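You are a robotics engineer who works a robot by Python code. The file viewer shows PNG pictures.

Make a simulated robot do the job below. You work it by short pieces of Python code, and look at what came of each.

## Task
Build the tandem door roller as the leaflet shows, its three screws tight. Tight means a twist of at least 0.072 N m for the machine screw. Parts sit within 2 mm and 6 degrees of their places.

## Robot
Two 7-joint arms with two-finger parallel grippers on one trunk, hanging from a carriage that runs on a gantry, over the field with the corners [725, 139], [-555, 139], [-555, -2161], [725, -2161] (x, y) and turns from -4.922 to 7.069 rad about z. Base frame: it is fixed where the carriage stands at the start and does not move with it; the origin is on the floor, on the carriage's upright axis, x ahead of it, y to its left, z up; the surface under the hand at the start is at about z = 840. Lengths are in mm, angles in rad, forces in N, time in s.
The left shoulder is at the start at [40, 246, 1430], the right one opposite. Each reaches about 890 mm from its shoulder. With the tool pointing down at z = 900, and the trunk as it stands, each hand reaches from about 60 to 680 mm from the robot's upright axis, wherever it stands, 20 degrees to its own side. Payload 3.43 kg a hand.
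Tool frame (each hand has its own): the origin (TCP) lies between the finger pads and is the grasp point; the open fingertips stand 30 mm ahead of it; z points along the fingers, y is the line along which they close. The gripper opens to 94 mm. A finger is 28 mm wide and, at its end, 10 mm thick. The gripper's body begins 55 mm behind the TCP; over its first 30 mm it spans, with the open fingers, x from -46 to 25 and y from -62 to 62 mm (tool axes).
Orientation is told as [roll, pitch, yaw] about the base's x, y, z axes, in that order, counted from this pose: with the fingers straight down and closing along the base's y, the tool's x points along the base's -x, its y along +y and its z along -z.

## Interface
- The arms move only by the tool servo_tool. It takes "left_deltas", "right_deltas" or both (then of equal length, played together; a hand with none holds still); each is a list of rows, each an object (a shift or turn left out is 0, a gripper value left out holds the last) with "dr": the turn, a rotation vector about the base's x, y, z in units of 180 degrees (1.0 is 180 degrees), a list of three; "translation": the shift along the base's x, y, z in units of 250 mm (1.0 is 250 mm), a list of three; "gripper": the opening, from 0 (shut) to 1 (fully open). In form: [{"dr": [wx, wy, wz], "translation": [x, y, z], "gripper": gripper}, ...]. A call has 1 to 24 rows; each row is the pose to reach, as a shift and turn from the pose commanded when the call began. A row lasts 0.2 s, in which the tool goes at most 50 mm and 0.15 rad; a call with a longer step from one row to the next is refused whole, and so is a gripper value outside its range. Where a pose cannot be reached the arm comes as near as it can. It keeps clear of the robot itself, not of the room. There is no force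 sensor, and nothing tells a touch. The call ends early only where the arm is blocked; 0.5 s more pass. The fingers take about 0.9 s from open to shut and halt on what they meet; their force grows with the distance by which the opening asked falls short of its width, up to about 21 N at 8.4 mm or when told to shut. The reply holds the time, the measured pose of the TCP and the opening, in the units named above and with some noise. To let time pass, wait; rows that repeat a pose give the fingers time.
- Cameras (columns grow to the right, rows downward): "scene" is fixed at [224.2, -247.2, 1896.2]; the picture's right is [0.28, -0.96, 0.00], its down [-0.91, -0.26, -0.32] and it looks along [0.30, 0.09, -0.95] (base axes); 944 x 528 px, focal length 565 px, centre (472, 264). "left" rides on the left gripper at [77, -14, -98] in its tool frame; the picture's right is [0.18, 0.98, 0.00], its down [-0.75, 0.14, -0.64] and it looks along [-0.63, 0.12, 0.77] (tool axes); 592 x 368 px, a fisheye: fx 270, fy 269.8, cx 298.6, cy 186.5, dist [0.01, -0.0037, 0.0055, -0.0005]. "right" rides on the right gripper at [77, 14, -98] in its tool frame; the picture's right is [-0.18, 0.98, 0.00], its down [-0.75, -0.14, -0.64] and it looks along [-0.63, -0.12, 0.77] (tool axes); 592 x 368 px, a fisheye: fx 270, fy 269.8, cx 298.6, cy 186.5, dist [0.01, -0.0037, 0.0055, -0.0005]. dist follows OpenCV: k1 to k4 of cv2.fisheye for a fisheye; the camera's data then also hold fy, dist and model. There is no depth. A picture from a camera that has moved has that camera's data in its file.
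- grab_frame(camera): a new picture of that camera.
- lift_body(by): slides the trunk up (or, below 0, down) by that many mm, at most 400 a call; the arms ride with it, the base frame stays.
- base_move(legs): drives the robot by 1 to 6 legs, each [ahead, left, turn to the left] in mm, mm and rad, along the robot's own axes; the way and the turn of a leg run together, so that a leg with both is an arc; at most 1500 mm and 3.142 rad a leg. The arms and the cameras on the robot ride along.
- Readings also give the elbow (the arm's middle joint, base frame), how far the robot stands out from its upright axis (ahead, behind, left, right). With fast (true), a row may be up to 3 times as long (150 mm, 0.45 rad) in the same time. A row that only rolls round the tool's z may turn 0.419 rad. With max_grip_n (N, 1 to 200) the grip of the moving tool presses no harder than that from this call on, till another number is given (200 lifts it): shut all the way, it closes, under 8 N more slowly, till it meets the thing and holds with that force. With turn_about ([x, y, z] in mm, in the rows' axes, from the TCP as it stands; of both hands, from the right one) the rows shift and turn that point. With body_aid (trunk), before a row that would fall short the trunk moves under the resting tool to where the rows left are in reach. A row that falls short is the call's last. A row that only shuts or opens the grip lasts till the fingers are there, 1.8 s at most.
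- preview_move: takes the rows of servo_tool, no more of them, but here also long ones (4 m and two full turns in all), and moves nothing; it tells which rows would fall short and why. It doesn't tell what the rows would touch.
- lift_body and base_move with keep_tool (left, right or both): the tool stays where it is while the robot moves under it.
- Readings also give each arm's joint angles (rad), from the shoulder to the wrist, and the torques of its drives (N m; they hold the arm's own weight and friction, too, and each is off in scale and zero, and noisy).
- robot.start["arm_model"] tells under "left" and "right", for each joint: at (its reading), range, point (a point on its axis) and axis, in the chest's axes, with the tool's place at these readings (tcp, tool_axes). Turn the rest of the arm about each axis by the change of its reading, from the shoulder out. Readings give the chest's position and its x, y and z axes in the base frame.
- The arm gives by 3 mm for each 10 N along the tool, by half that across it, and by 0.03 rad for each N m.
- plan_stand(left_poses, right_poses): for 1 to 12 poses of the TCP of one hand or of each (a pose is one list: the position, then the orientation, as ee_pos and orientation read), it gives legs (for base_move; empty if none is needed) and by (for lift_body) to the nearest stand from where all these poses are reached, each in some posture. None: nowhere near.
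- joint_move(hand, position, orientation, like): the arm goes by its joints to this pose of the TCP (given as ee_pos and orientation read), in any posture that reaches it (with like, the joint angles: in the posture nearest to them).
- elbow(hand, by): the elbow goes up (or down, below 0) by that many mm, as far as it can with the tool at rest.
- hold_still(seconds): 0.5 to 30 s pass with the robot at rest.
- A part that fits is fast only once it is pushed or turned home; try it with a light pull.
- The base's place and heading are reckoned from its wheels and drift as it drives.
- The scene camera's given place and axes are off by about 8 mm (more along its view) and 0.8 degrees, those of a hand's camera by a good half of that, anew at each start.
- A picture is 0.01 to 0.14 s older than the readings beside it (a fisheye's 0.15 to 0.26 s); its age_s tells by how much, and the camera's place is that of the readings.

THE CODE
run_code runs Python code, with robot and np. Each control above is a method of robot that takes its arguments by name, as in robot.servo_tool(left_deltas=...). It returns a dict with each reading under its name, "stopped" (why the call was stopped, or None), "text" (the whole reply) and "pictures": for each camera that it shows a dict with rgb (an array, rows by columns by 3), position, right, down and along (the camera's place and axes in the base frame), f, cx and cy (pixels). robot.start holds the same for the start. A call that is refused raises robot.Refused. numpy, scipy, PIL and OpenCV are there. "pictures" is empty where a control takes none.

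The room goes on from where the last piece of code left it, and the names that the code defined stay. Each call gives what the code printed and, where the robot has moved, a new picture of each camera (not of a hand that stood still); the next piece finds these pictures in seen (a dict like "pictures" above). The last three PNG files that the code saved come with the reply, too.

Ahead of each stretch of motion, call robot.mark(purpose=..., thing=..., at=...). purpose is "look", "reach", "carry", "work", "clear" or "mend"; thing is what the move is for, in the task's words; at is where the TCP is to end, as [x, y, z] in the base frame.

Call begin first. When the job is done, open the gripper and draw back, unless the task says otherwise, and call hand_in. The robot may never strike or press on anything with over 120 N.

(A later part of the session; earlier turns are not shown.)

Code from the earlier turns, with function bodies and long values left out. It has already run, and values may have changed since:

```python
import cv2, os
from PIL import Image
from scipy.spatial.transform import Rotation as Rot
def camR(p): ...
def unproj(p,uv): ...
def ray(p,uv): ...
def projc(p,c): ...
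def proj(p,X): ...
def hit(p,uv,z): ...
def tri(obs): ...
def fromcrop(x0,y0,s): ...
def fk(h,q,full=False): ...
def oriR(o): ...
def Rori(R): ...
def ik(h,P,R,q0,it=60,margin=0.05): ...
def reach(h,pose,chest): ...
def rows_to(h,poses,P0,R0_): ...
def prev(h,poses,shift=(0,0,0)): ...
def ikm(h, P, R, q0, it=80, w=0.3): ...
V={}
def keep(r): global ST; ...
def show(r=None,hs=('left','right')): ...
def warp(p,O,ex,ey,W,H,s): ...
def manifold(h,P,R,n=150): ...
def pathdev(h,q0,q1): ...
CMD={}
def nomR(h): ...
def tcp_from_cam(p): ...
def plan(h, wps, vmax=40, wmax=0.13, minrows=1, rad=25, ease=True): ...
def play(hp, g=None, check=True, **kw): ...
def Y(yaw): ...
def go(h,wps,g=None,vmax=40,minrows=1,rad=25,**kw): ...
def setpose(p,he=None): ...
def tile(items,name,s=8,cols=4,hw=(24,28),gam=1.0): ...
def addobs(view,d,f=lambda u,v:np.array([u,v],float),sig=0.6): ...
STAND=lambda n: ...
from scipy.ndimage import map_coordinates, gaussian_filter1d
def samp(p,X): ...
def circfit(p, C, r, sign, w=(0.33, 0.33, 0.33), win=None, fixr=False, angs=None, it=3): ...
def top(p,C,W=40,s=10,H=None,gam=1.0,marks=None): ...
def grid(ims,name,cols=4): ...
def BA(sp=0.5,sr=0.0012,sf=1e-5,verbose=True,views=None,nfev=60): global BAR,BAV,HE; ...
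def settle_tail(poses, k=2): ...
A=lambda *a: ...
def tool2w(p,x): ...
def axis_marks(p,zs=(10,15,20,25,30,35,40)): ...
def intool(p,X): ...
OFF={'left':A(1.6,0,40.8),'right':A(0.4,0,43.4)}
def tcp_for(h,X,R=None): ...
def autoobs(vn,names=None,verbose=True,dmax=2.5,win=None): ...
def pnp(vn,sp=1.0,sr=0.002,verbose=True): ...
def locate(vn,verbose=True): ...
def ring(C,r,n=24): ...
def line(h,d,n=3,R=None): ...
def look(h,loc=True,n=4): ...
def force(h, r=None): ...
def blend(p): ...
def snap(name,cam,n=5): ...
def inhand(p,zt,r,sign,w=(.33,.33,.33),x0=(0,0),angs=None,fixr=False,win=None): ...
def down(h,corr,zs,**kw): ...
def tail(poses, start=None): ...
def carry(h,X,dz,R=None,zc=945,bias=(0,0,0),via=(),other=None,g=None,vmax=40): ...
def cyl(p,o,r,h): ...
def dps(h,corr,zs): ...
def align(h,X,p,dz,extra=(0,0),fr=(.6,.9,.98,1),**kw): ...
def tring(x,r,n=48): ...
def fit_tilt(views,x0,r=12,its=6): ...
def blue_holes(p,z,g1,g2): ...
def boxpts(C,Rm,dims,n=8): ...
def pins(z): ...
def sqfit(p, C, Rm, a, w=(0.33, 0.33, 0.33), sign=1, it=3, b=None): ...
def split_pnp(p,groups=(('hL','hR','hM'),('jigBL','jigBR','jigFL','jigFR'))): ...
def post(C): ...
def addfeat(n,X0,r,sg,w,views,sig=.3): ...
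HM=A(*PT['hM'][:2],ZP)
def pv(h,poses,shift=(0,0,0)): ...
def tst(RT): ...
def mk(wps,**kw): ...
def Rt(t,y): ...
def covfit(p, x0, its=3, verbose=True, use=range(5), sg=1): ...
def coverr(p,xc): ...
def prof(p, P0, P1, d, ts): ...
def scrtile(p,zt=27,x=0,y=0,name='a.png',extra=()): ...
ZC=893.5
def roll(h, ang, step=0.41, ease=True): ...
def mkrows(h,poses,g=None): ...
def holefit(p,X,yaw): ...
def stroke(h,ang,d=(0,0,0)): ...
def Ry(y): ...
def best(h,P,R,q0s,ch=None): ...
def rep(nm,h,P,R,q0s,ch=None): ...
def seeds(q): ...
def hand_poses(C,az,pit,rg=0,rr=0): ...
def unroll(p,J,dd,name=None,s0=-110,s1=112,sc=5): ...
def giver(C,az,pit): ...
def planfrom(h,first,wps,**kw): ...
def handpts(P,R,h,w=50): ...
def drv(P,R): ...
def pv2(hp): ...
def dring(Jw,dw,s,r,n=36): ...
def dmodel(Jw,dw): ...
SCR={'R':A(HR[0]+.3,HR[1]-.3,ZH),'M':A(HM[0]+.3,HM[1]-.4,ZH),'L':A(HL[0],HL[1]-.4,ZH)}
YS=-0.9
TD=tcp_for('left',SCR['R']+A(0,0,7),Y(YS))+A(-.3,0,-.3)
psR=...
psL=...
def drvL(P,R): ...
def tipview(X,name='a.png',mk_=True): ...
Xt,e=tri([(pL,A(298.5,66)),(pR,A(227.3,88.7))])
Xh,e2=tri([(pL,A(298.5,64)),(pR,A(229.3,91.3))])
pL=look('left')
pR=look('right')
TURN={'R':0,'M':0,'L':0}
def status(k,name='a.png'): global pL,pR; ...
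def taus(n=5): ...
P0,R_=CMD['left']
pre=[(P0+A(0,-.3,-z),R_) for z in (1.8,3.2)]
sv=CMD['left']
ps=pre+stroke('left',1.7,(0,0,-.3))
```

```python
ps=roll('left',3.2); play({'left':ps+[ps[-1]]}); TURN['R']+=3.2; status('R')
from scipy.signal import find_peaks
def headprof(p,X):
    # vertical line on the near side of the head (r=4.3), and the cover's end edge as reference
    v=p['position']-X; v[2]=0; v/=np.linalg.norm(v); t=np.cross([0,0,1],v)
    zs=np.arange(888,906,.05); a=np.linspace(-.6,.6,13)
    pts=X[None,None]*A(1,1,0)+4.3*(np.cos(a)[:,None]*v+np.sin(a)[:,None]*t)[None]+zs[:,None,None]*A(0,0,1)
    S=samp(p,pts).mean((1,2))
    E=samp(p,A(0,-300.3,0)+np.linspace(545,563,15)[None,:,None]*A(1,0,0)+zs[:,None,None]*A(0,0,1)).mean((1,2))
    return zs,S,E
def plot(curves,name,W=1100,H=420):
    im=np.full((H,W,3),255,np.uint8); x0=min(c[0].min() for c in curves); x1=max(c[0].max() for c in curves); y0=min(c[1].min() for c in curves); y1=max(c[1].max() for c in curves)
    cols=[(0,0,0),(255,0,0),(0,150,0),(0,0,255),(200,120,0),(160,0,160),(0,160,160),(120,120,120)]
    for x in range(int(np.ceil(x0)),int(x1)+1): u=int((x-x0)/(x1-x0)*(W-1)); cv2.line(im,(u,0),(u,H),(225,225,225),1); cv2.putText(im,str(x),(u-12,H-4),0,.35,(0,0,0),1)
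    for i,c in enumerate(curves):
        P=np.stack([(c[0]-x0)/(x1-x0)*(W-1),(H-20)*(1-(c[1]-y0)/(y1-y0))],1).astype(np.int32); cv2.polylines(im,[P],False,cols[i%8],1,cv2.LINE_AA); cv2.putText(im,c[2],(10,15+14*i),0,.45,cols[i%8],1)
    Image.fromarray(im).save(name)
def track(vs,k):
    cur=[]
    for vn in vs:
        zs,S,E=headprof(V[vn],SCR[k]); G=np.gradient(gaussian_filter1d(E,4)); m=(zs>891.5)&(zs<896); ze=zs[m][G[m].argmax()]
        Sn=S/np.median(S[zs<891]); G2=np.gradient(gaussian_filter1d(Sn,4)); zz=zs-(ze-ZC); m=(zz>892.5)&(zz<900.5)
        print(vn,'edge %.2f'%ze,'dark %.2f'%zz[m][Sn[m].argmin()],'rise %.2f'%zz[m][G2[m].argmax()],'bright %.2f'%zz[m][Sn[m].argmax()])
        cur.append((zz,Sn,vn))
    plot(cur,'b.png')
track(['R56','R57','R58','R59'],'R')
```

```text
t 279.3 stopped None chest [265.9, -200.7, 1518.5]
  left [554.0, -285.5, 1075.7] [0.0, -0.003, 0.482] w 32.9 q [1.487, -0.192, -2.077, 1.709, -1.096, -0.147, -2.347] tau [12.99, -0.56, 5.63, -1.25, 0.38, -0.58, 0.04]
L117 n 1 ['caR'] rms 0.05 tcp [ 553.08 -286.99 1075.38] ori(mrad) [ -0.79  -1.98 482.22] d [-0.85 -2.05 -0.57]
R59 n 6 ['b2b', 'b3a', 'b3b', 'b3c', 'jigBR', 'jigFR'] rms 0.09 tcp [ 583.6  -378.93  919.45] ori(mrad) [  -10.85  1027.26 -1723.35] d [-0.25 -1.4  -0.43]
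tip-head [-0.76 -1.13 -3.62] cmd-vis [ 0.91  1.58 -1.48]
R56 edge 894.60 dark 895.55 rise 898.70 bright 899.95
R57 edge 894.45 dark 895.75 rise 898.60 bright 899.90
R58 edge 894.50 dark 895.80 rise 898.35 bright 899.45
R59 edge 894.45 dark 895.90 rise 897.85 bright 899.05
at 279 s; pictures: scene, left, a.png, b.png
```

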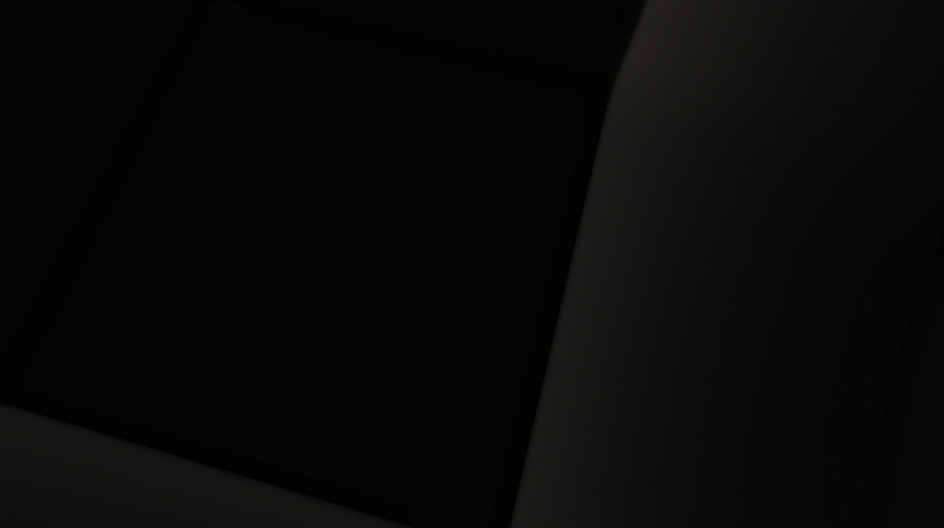

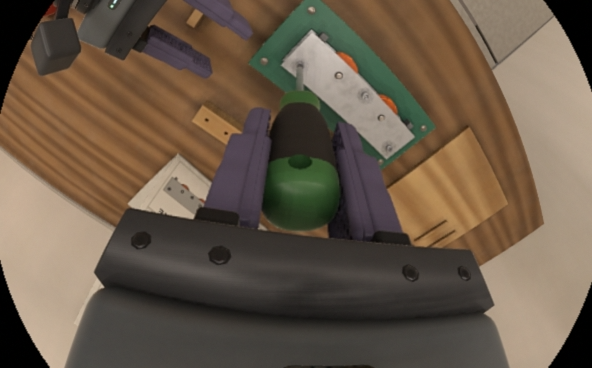

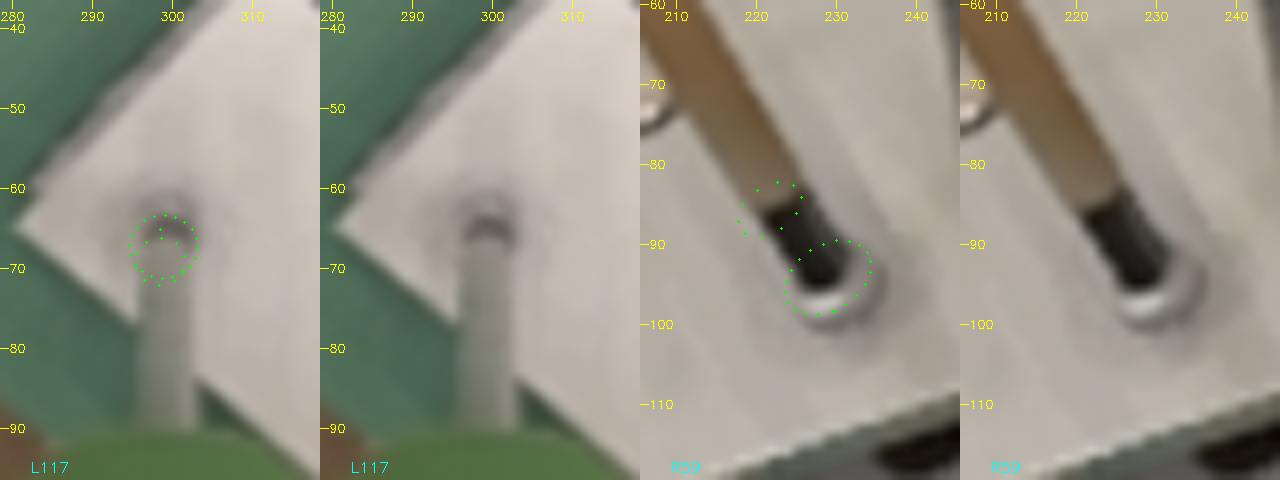

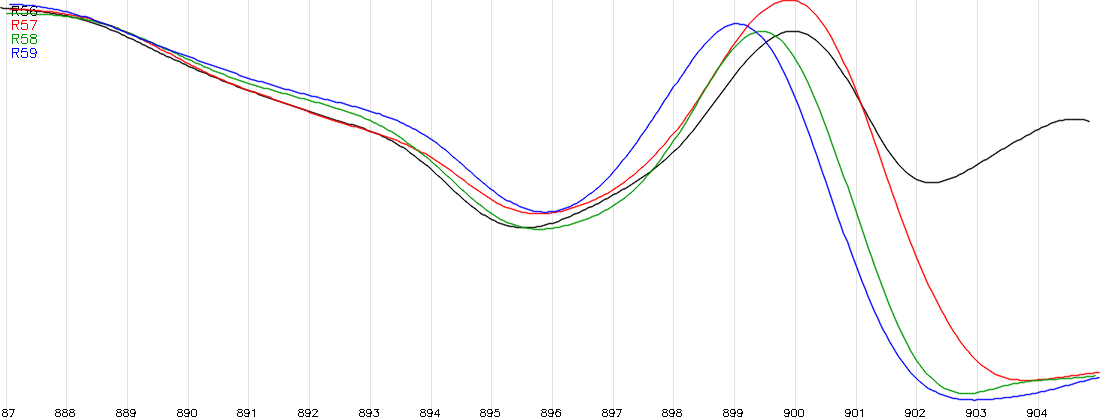

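```python
def seq(h,parts):
    # parts: ('t',vec,[fractions]) or ('r',angle)
    sv=CMD[h]; out=[]
    for pt in parts:
        P0,R0=CMD[h]
        if pt[0]=='t': ps=[(P0+np.asarray(pt[1],float)*f,R0) for f in pt[2]]
        else: ps=roll(h,pt[1])
        out+=ps; CMD[h]=ps[-1]
    CMD[h]=sv; return out
def ratchet(k,back=1.5*np.pi,deeper=0.6,lift=7.5,dxy=(0,0)):
    play({'left':seq('left',[('t',(0,0,lift),[.45,.9,1]),('r',-back),('t',(dxy[0],dxy[1],-lift-deeper),[.1,.45,.78,.96,1])])})
def drive(k,ang):
    ps=roll('left',ang) if ang>.42 else [(CMD['left'][0],CMD['left'][1]@Rot.from_rotvec([0,0,ang]).as_matrix())]
    r=play({'left':ps+[ps[-1]]}); TURN[k]+=ang
    err=Rot.from_matrix(oriR(r['left_orientation']).T@CMD['left'][1]).as_rotvec()
    print('turn %.2f'%TURN[k],'tau7',r['left_joint torques'][6],'q7',r['left_joint angles'][6],'lag %.3f'%err[2],'w',r['left_gripper_width'],'z',r['left_ee_pos'][2],'tau',r['left_joint torques'][:6])
    return r['left_joint torques'][6]
ratchet('R',deeper=0.8); status('R'); track(['R59','R60'],'R')
```

```text
t 283.8 stopped None chest [267.1, -200.0, 1520.3]
  left [554.3, -285.9, 1077.0] [-0.002, 0.004, -1.085] w 32.9 q [1.384, -0.147, -1.979, 1.677, -1.211, -0.22, 2.304] tau [12.24, -0.48, 5.18, -0.43, 0.44, -0.63, 0.03]
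L118 n 6 ['b2a', 'b2b', 'b3a', 'b3b', 'jigFR', 'caR'] rms 0.14 tcp [ 555.31 -286.03 1076.45] ori(mrad) [   -2.53     4.18 -1084.01] d [ 0.42 -0.39 -0.39]
R60 n 6 ['b2b', 'b3a', 'b3b', 'b3c', 'jigBR', 'jigFR'] rms 0.10 tcp [ 583.73 -379.17  919.3 ] ori(mrad) [  -10.14  1027.33 -1722.67] d [-0.2  -2.22 -0.07]
tip-head [ 0.13 -0.44 -2.55] cmd-vis [-1.32  0.62 -3.35]
R59 edge 894.45 dark 895.90 rise 897.85 bright 899.05
R60 edge 894.55 dark 900.50 rise 897.85 bright 898.85
at 284 s; pictures: scene, left, a.png, b.png
```

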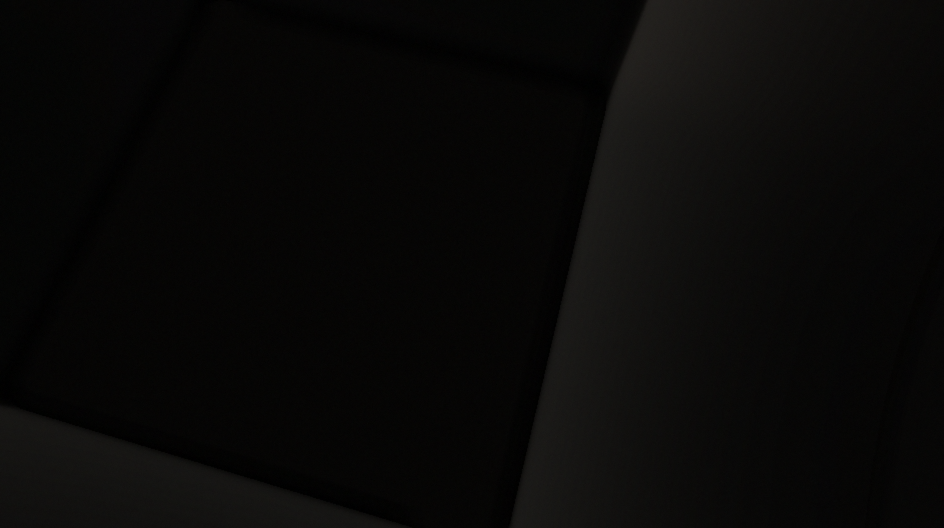

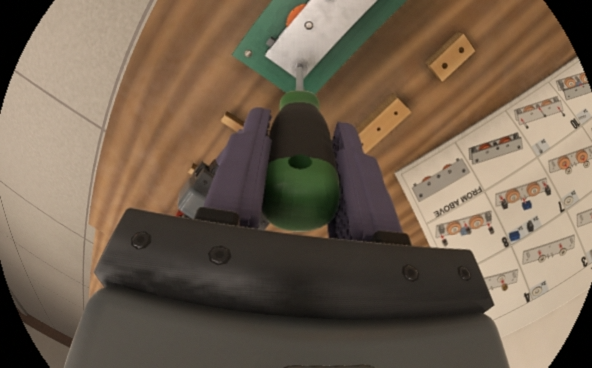

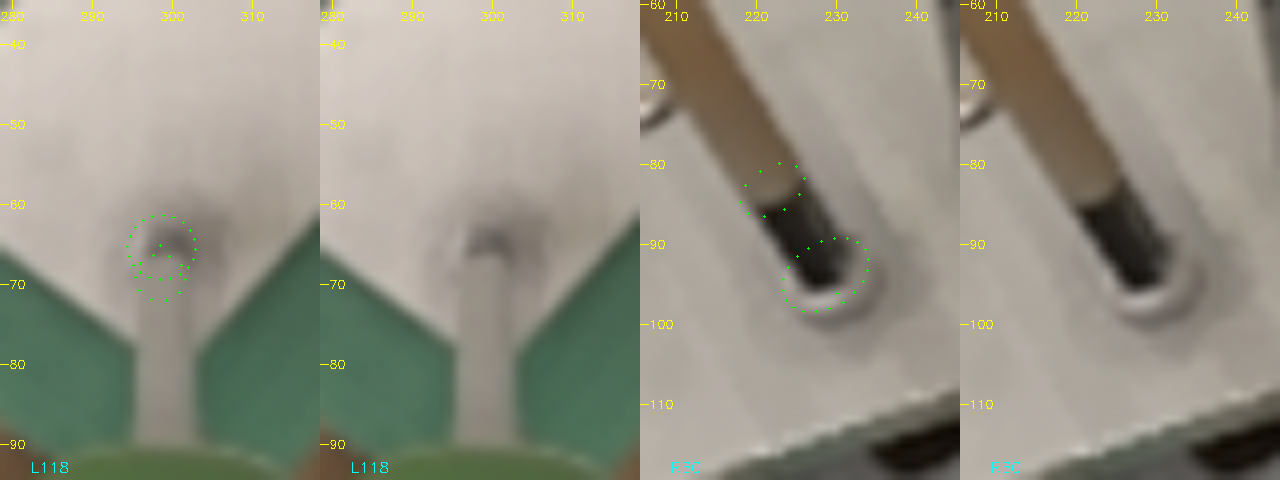

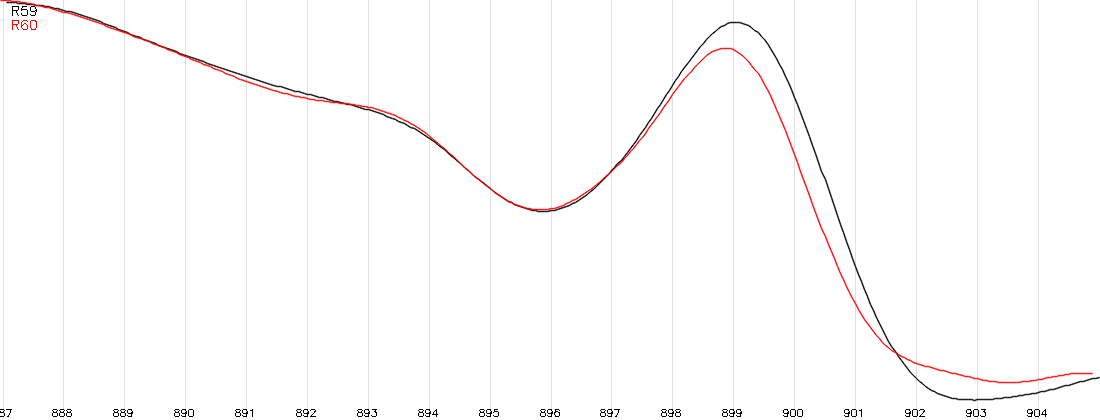

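```python
for i in range(3):
    t=drive('R',np.pi/2)
    if t<-0.06 or t>0.25: break
status('R'); track(['R57','R59','R60',pR['name']],'R')
```

```text
turn 6.47 tau7 0.1 q7 0.791 lag 0.003 w 32.9 z 1076.2 tau [13.79, 0.33, 5.88, -1.09, 0.61, -0.79]
turn 8.04 tau7 0.13 q7 -0.78 lag 0.002 w 32.9 z 1076.0 tau [13.08, -0.53, 6.33, -0.49, 0.69, -0.5]
turn 9.61 tau7 0.1 q7 -2.334 lag 0.003 w 32.9 z 1075.8 tau [13.43, 0.49, 5.25, -0.82, 0.33, -0.43]
t 288.4 stopped None chest [267.2, -200.7, 1520.8]
  left [554.3, -286.0, 1075.8] [0.001, -0.001, 0.486] w 32.9 q [1.504, -0.206, -2.101, 1.707, -1.068, -0.131, -2.334] tau [13.43, 0.49, 5.25, -0.82, 0.33, -0.43, 0.1]
L119 n 1 ['caR'] rms 0.06 tcp [ 552.92 -287.33 1075.44] ori(mrad) [  0.4    0.4  486.31] d [-1.81 -2.03 -0.66]
R61 n 6 ['b2b', 'b3a', 'b3b', 'b3c', 'jigBR', 'jigFR'] rms 0.08 tcp [ 583.94 -379.24  919.57] ori(mrad) [   -9.89  1026.99 -1722.55] d [-0.36 -2.17 -0.37]
tip-head [-1.4  -1.49 -3.56] cmd-vis [ 1.07  1.92 -2.34]
R57 edge 894.45 dark 895.75 rise 898.60 bright 899.90
R59 edge 894.45 dark 895.90 rise 897.85 bright 899.05
R60 edge 894.55 dark 900.50 rise 897.85 bright 898.85
R61 edge 894.55 dark 900.50 rise 897.15 bright 898.50
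at 288 s; pictures: scene, left, a.png, b.png
```

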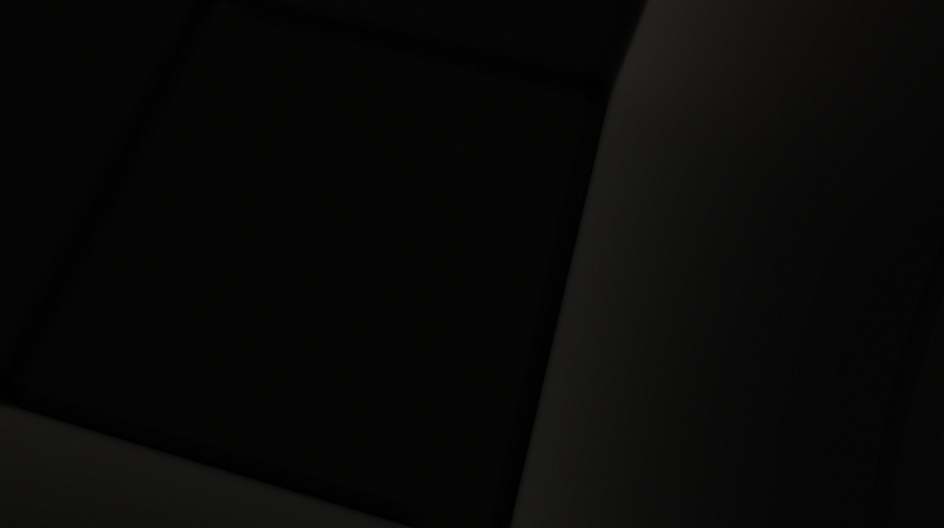

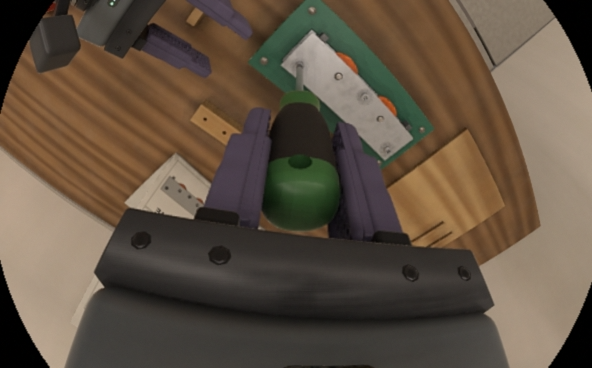

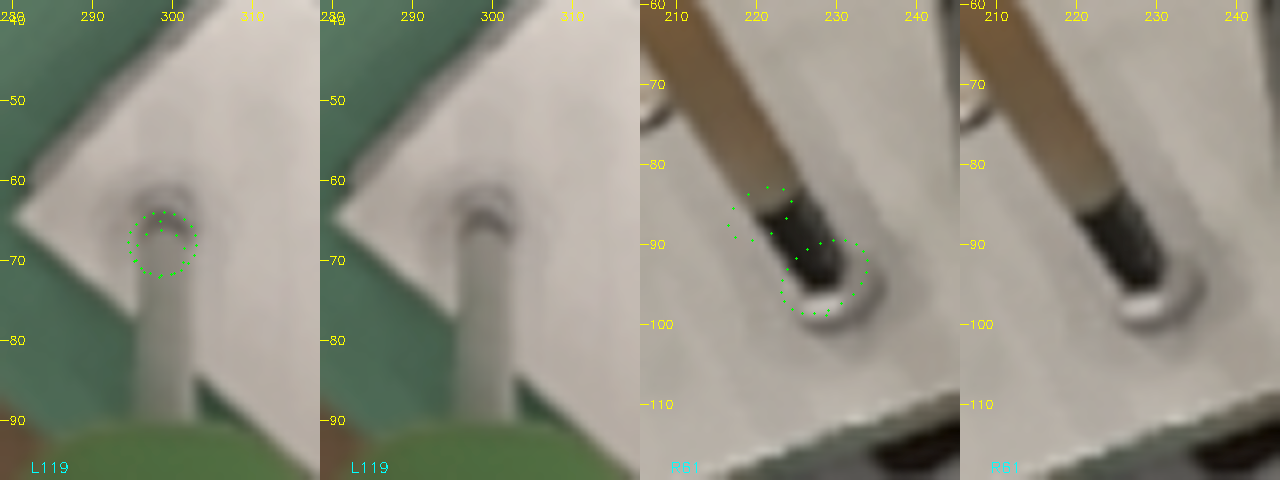

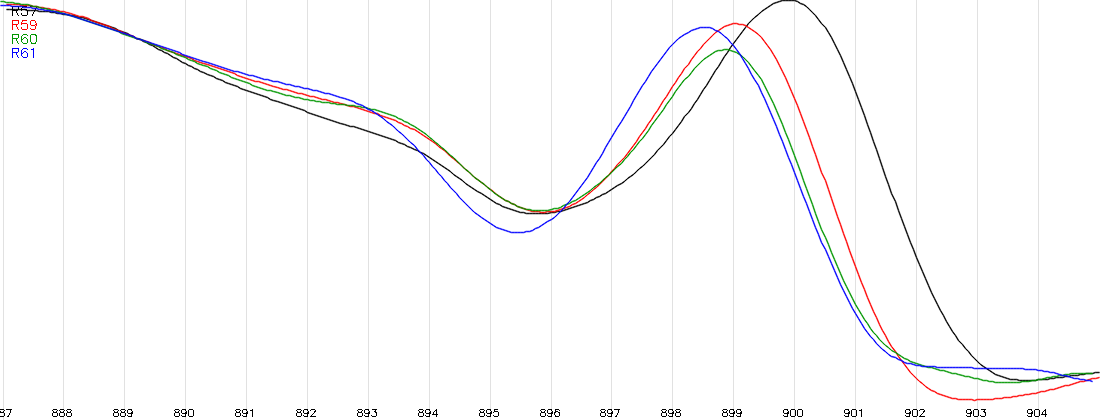

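```python
ratchet('R',deeper=0.6)
for i in range(6):
    t=drive('R',np.pi/4)
    if t<-0.02 or t>0.25: break
status('R'); track(['R57','R59','R61',pR['name']],'R')
```

```text
turn 10.40 tau7 0.05 q7 1.56 lag -0.001 w 32.9 z 1076.6 tau [13.48, 0.03, 4.9, -1.26, 0.25, -0.8]
turn 11.18 tau7 0.1 q7 0.78 lag -0.002 w 32.9 z 1076.5 tau [12.48, -0.54, 5.01, -1.34, 0.31, -0.52]
turn 11.97 tau7 0.1 q7 0.003 lag 0.003 w 32.9 z 1076.8 tau [12.97, 0.15, 5.39, -0.79, 0.76, -0.62]
turn 12.75 tau7 0.15 q7 -0.768 lag -0.001 w 32.9 z 1076.7 tau [13.07, -0.49, 5.87, -1.25, 0.42, -0.35]
turn 13.54 tau7 0.06 q7 -1.571 lag -0.001 w 32.9 z 1074.5 tau [13.22, 0.15, 5.87, -0.74, 0.68, -0.69]
turn 14.32 tau7 0.09 q7 -2.351 lag -0.000 w 32.9 z 1074.4 tau [13.74, -0.7, 5.67, -0.67, 0.5, -0.6]
t 299.2 stopped None chest [264.9, -202.7, 1518.8]
  left [554.9, -284.8, 1074.4] [0.003, -0.001, 0.483] w 32.9 q [1.482, -0.194, -2.072, 1.7, -1.105, -0.145, -2.351] tau [13.74, -0.7, 5.67, -0.67, 0.5, -0.6, 0.09]
L120 n 3 ['jigBR', 'jigFR', 'caR'] rms 1.31 tcp [ 554.51 -286.61 1074.32] ori(mrad) [  1.89  -1.76 491.77] d [ 0.23 -0.57 -1.08]
R62 n 5 ['b2b', 'b3a', 'b3b', 'b3c', 'jigBR'] rms 0.08 tcp [ 583.47 -379.07  919.89] ori(mrad) [  -10.46  1026.39 -1723.14] d [ 0.23 -1.12 -0.8 ]
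tip-head [ 0.41 -0.34 -4.68] cmd-vis [-0.52  1.2  -1.82]
R57 edge 894.45 dark 895.75 rise 898.60 bright 899.90
R59 edge 894.45 dark 895.90 rise 897.85 bright 899.05
R61 edge 894.55 dark 900.50 rise 897.15 bright 898.50
R62 edge 894.65 dark 900.50 rise 896.65 bright 897.95
at 299 s; pictures: scene, a.png, b.png
```

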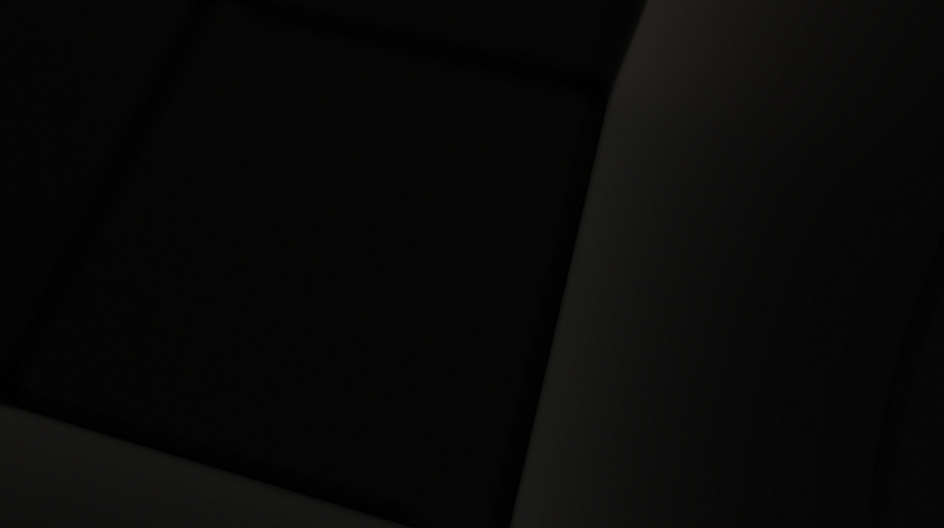

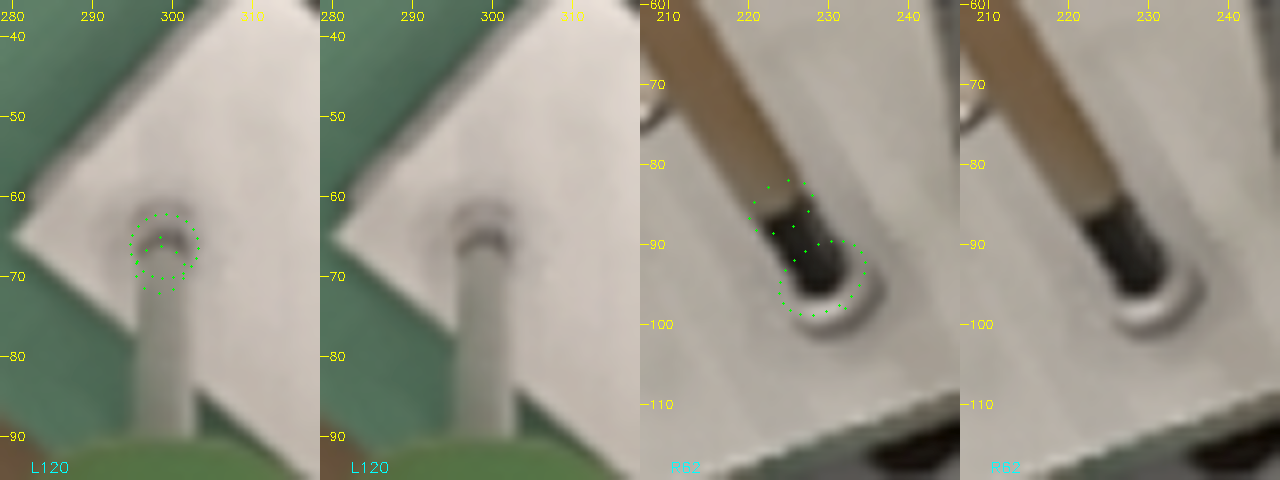

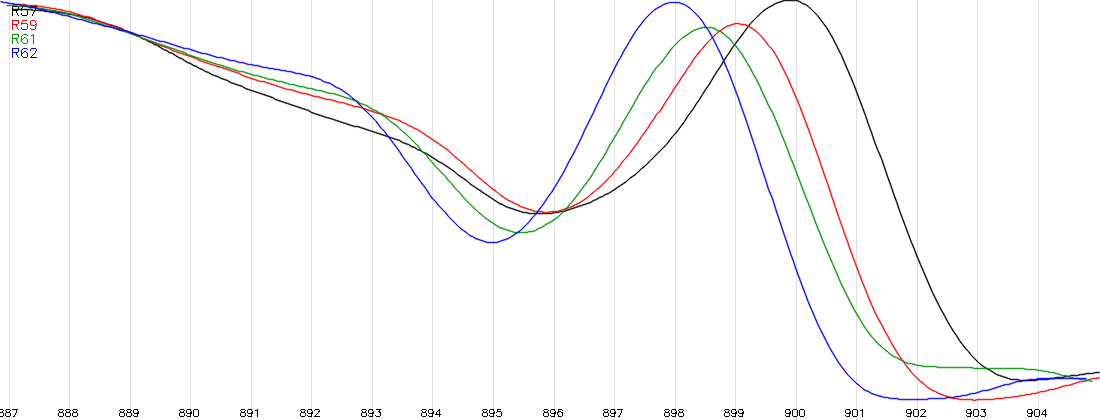

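```python
ratchet('R',deeper=0.7)
for i in range(6):
    t=drive('R',np.pi/4)
    if t<-0.02 or t>0.25: break
status('R'); track(['R57','R59','R61','R62',pR['name']],'R')
```

```text
turn 15.11 tau7 0.09 q7 1.573 lag -0.001 w 32.9 z 1075.6 tau [13.32, -0.52, 4.96, -0.87, 0.15, -0.58]
turn 15.90 tau7 0.05 q7 0.799 lag 0.000 w 32.9 z 1075.5 tau [13.31, 0.25, 5.93, -0.94, 0.43, -0.43]
turn 16.68 tau7 0.14 q7 -0.009 lag -0.000 w 32.9 z 1075.4 tau [13.32, -0.81, 5.82, -1.09, 0.32, -0.75]
turn 17.47 tau7 0.15 q7 -0.791 lag -0.004 w 32.9 z 1075.3 tau [13.54, -0.85, 6.36, -1.36, 0.46, -0.57]
turn 18.25 tau7 0.06 q7 -1.564 lag 0.000 w 32.9 z 1075.2 tau [13.77, 0.25, 6.1, -0.84, 0.49, -0.55]
turn 19.04 tau7 0.09 q7 -2.346 lag 0.002 w 32.9 z 1073.9 tau [13.69, -0.28, 5.83, -0.44, 0.48, -0.56]
t 310.1 stopped None chest [265.6, -200.4, 1521.8]
  left [553.4, -286.2, 1073.9] [0.005, -0.001, 0.485] w 32.9 q [1.491, -0.206, -2.096, 1.693, -1.079, -0.134, -2.346] tau [13.69, -0.28, 5.83, -0.44, 0.48, -0.56, 0.09]
L121 n 5 ['b3c', 'jigBR', 'jigFL', 'jigFR', 'caR'] rms 0.24 tcp [ 555.1  -286.59 1074.14] ori(mrad) [  4.74  -1.61 505.95] d [ 1.12 -1.02 -0.39]
R63 n 6 ['b2b', 'b3a', 'b3b', 'b3c', 'jigBR', 'jigFR'] rms 0.12 tcp [ 583.19 -379.18  918.95] ori(mrad) [    3.9   1030.92 -1711.13] d [ 0.5  -0.93 -0.15]
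tip-head [ 0.71  0.12 -4.86] cmd-vis [-1.11  1.18 -2.34]
R57 edge 894.45 dark 895.75 rise 898.60 bright 899.90
R59 edge 894.45 dark 895.90 rise 897.85 bright 899.05
R61 edge 894.55 dark 900.50 rise 897.15 bright 898.50
R62 edge 894.65 dark 900.50 rise 896.65 bright 897.95
R63 edge 894.45 dark 900.50 rise 896.15 bright 897.50
at 310 s; pictures: scene, a.png, b.png
```

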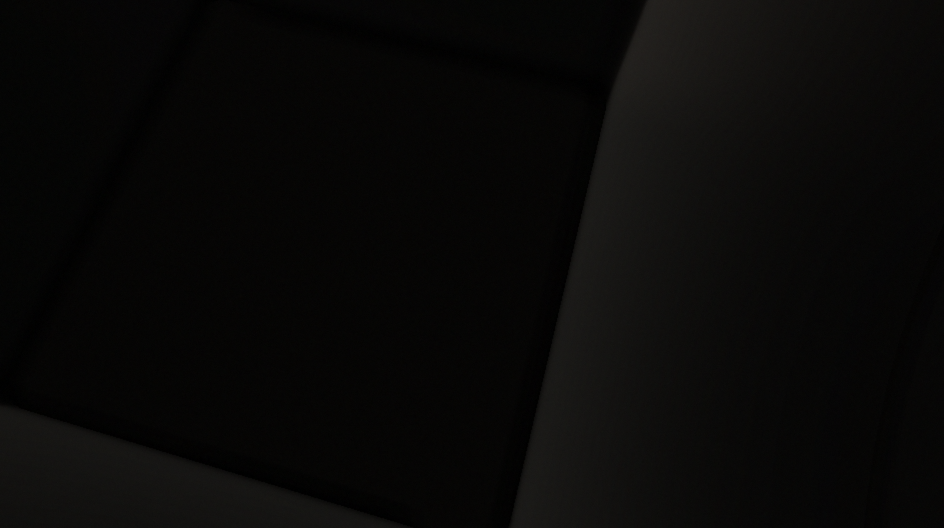

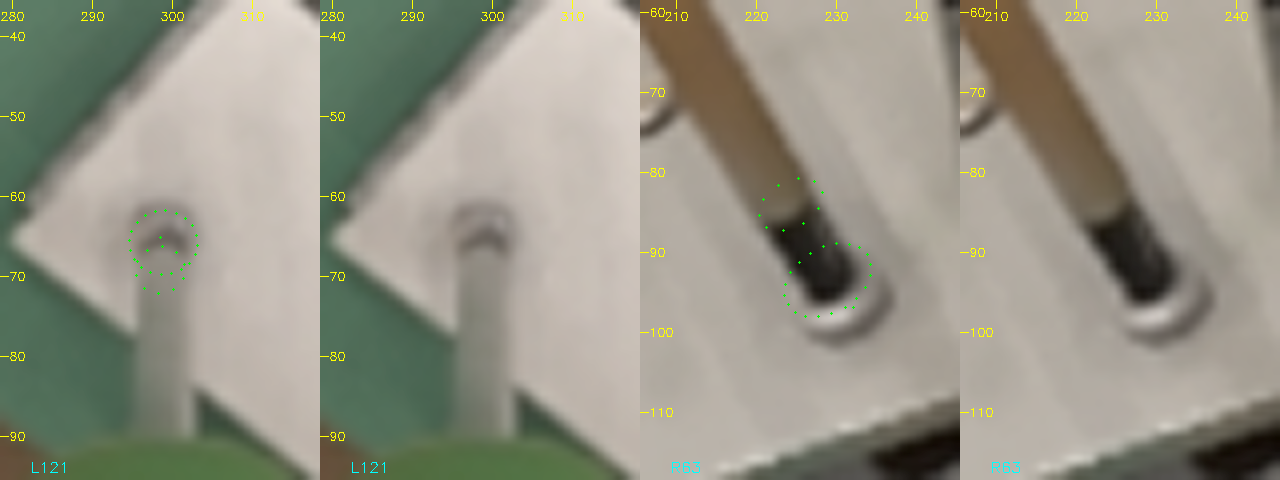

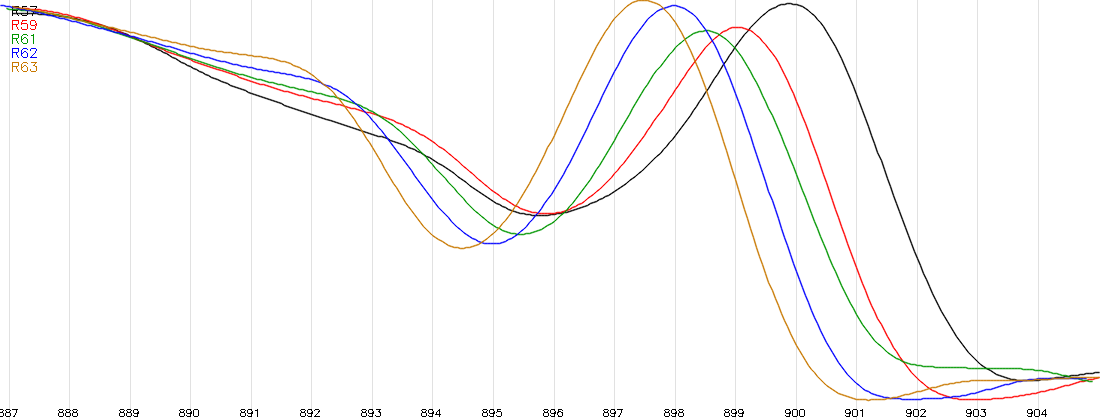

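```python
ratchet('R',deeper=0.6)
for i in range(6):
    t=drive('R',np.pi/4)
    if t<-0.02 or t>0.25: break
status('R'); track(['R57','R59','R61','R62','R63',pR['name']],'R')
```

```text
turn 19.82 tau7 0.11 q7 1.562 lag 0.003 w 32.9 z 1074.1 tau [12.47, 0.03, 5.28, -1.11, 0.34, -0.71]
turn 20.61 tau7 0.03 q7 0.777 lag 0.003 w 32.9 z 1074.9 tau [13.38, -0.1, 5.67, -1.08, 0.47, -0.8]
turn 21.39 tau7 -0.21 q7 0.012 lag 0.011 w 32.9 z 1074.8 tau [12.29, -0.45, 5.5, -1.48, 0.7, -0.62]
t 317.6 stopped None chest [266.7, -201.1, 1517.4]
  left [553.9, -285.0, 1074.8] [-0.001, -0.006, 2.85] w 32.9 q [1.478, -0.188, -2.07, 1.702, -1.103, -0.145, 0.012] tau [12.29, -0.45, 5.5, -1.48, 0.7, -0.62, -0.21]
L122 n 2 ['jigFR', 'caR'] rms 1.74 tcp [ 554.06 -287.15 1075.33] ori(mrad) [  -0.17   -5.31 2852.4 ] d [-0.21 -2.08  0.7 ]
R64 n 6 ['b2b', 'b3a', 'b3b', 'b3c', 'jigBR', 'jigFR'] rms 0.06 tcp [ 583.84 -379.25  918.84] ori(mrad) [    3.1   1030.66 -1711.12] d [ 0.59 -1.99 -1.29]
tip-head [-1.99 -1.13 -3.67] cmd-vis [-0.07  1.74 -4.13]
R57 edge 894.45 dark 895.75 rise 898.60 bright 899.90
R59 edge 894.45 dark 895.90 rise 897.85 bright 899.05
R61 edge 894.55 dark 900.50 rise 897.15 bright 898.50
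R62 edge 894.65 dark 900.50 rise 896.65 bright 897.95
R63 edge 894.45 dark 900.50 rise 896.15 bright 897.50
R64 edge 894.45 dark 900.50 rise 895.95 bright 897.35
at 318 s; pictures: scene, left, a.png, b.png
```

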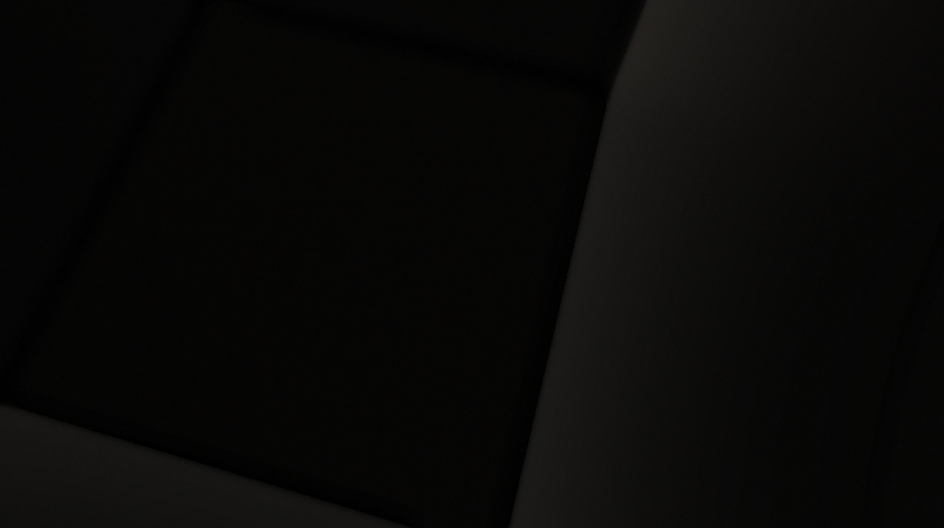

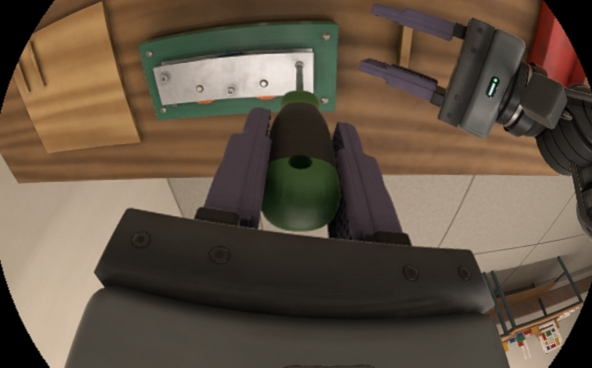

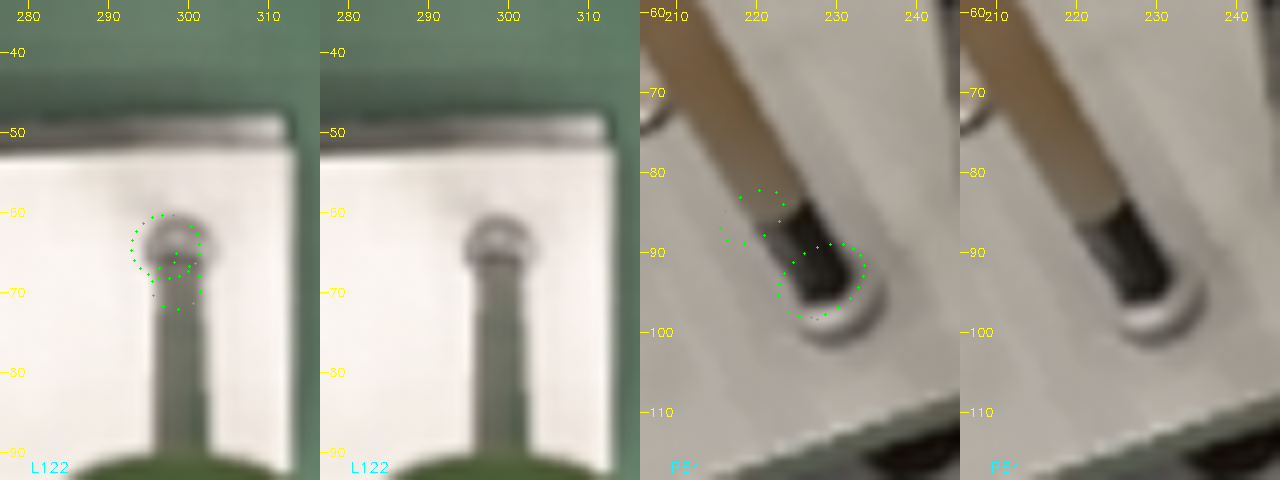

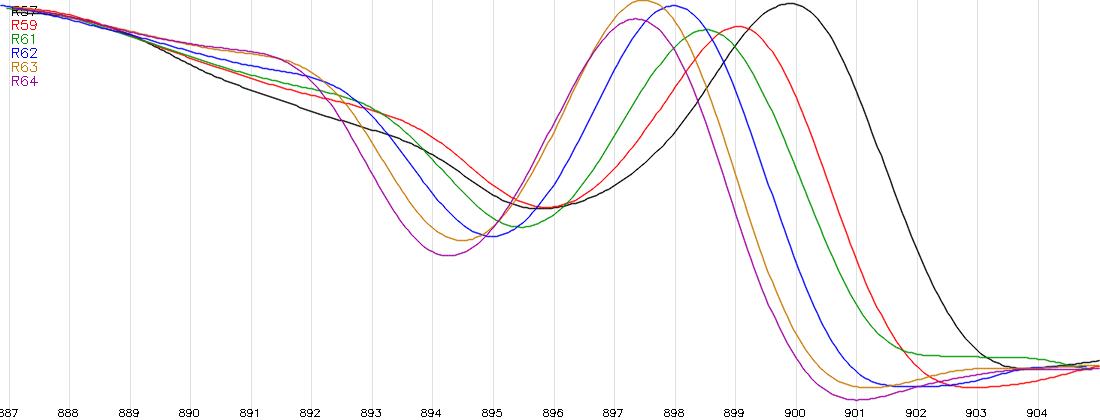

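```python
r=keep(robot.hold_still(seconds=0.5)); print(r['left_joint torques'],r['left_orientation'])
P0,R_=CMD['left']; yaw_now=YS-(TURN['R']-4*1.5*np.pi); print(yaw_now, Rori(R_))
OFF['left']=A(-0.6,0,180.0)
SCR['M']=A(HM[0]+.3,HM[1]-.3,899.4)
TM=tcp_for('left',SCR['M']+A(0,0,4),Y(YS))+A(-.4,.4,-.6)
robot.mark(purpose='carry',thing='screwdriver',at=TM.tolist())
Rb=R_@Rot.from_rotvec([0,0,-.03]).as_matrix()
psL=planfrom('left',[(P0+A(0,0,2),Rb),(P0+A(0,0,7),Rb),(P0+A(0,0,14),Rb)],[(P0+A(-2,6,22),Y(yaw_now+.3)),(TM+A(2,-6,10),Y(YS-.2)),(TM,Y(YS))],rad=12,wmax=.148); print(len(psL))
play({'left':psL}); status('M')
```

```text
[12.86, -0.97, 5.66, -1.02, 0.64, -0.69, -0.18] [-0.002, -0.006, 2.85]
-3.4438055098076688 [0.   0.   2.84]
25
t 323.4 stopped None chest [265.8, -201.3, 1520.0]
  left [530.1, -210.2, 1083.2] [0.001, -0.002, -0.899] w 32.9 q [1.363, 0.065, -1.965, 1.962, -1.267, -0.347, 2.553] tau [14.19, -1.53, 7.33, 1.4, 0.27, -0.23, 0.07]
L123 n 6 ['b2a', 'b2b', 'b3c', 'jigBL', 'jigFR', 'caR'] rms 0.35 tcp [ 530.12 -209.83 1084.13] ori(mrad) [   1.53   -3.9  -894.3 ] d [ 0.73  0.62 -0.01]
R65 n 5 ['b2b', 'b3a', 'b3b', 'b3c', 'jigBR'] rms 0.09 tcp [ 583.23 -379.47  919.32] ori(mrad) [    2.57  1030.52 -1711.46] d [ 0.61 -0.84 -0.73]
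tip-head [0.41 0.71 4.73] cmd-vis [-0.15 -0.69 -1.33]
at 323 s; pictures: scene, left, a.png
```

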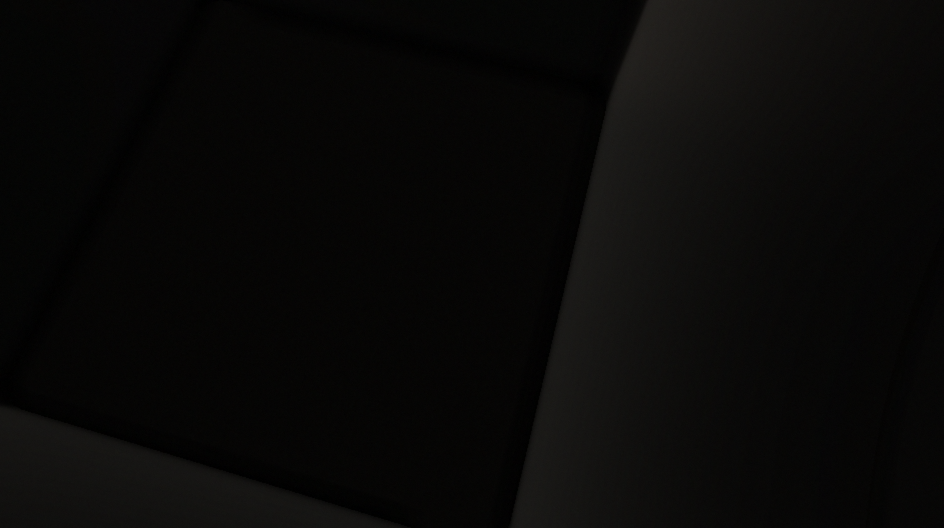

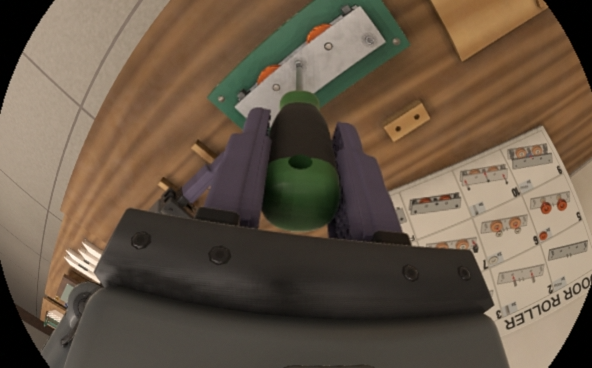

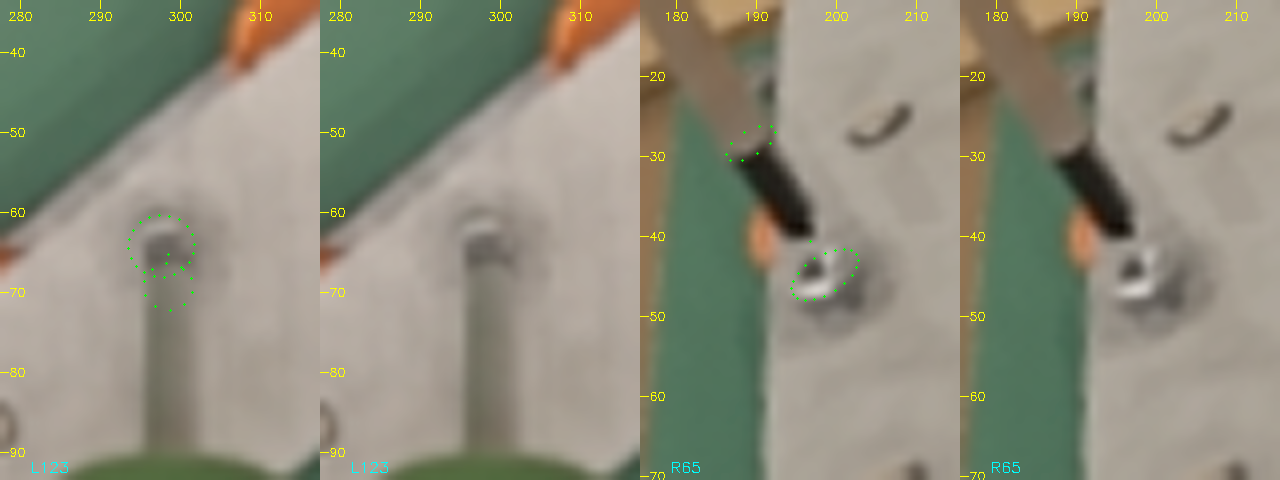

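```python
robot.mark(purpose='work',thing='screw',at=(TM-A(0,0,9)).tolist())
down('left',(-0.2,-0.45),[2.5,5,7,8.4,8.8]); status('M','b.png')
pM0=pR
drive('M',4.9); status('M')
def track2(vs,k):
    cur=[]
    for vn in vs:
        p=V[vn]; zs,S,E=headprof(p,SCR[k]); Sn=S/np.median(S[zs<891]); G2=np.gradient(gaussian_filter1d(Sn,4)); m=(zs>893)&(zs<901.5)
        print(vn,'rise %.2f'%zs[m][G2[m].argmax()],'bright %.2f'%zs[m][Sn[m].argmax()],'fall %.2f'%zs[zs>897][G2[zs>897].argmin()]); cur.append((zs,Sn,vn))
    plot(cur,'c.png',H=260)
track2([pM0['name'],pR['name']],'M')
```

```text
t 324.5 stopped None chest [266.0, -201.3, 1520.2]
  left [530.7, -211.3, 1078.3] [-0.001, -0.001, -0.902] w 32.9 q [1.353, 0.065, -1.972, 1.944, -1.257, -0.353, 2.534] tau [11.88, -0.52, 4.65, -0.16, 0.26, -0.55, 0.11]
L124 n 5 ['b2a', 'b2b', 'jigBL', 'jigFR', 'caR'] rms 0.15 tcp [ 530.79 -211.18 1078.4 ] ori(mrad) [  -1.6    -0.38 -898.75] d [ 0.07  0.04 -0.48]
R66 n 5 ['b2b', 'b3a', 'b3b', 'b3c', 'jigFR'] rms 0.07 tcp [ 583.55 -379.39  919.02] ori(mrad) [    2.86  1031.1  -1711.54] d [ 0.48 -0.97 -0.95]
tip-head [ 0.24 -0.49 -1.  ] cmd-vis [-1.02  0.21 -4.4 ]
turn 4.90 tau7 0.06 q7 -2.234 lag -0.002 w 32.9 z 1076.5 tau [12.88, 1.01, 5.49, -0.64, 0.19, -0.19]
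t 327.6 stopped None chest [266.0, -201.3, 1520.2]
  left [531.6, -210.0, 1076.5] [-0.005, -0.001, 0.481] w 32.9 q [1.63, -0.106, -2.248, 1.984, -0.908, -0.204, -2.234] tau [12.88, 1.01, 5.49, -0.64, 0.19, -0.19, 0.06]
L125 n 6 ['b3a', 'b3b', 'b3c', 'jigBR', 'jigFL', 'caR'] rms 0.26 tcp [ 530.89 -210.77 1076.63] ori(mrad) [ -2.53  -0.43 492.99] d [-0.29 -0.48 -0.59]
R67 n 6 ['b2b', 'b3a', 'b3b', 'b3c', 'jigBR', 'jigFR'] rms 0.10 tcp [ 583.34 -379.28  918.96] ori(mrad) [    4.8   1028.07 -1709.9 ] d [-0.29 -0.77 -1.42]
tip-head [ 0.97  0.54 -2.77] cmd-vis [-1.13 -0.21 -2.63]
R66 rise 899.55 bright 900.55 fall 901.75
R67 rise 898.80 bright 899.80 fall 901.05
at 328 s; pictures: scene, left, b.png, a.png, c.png
```

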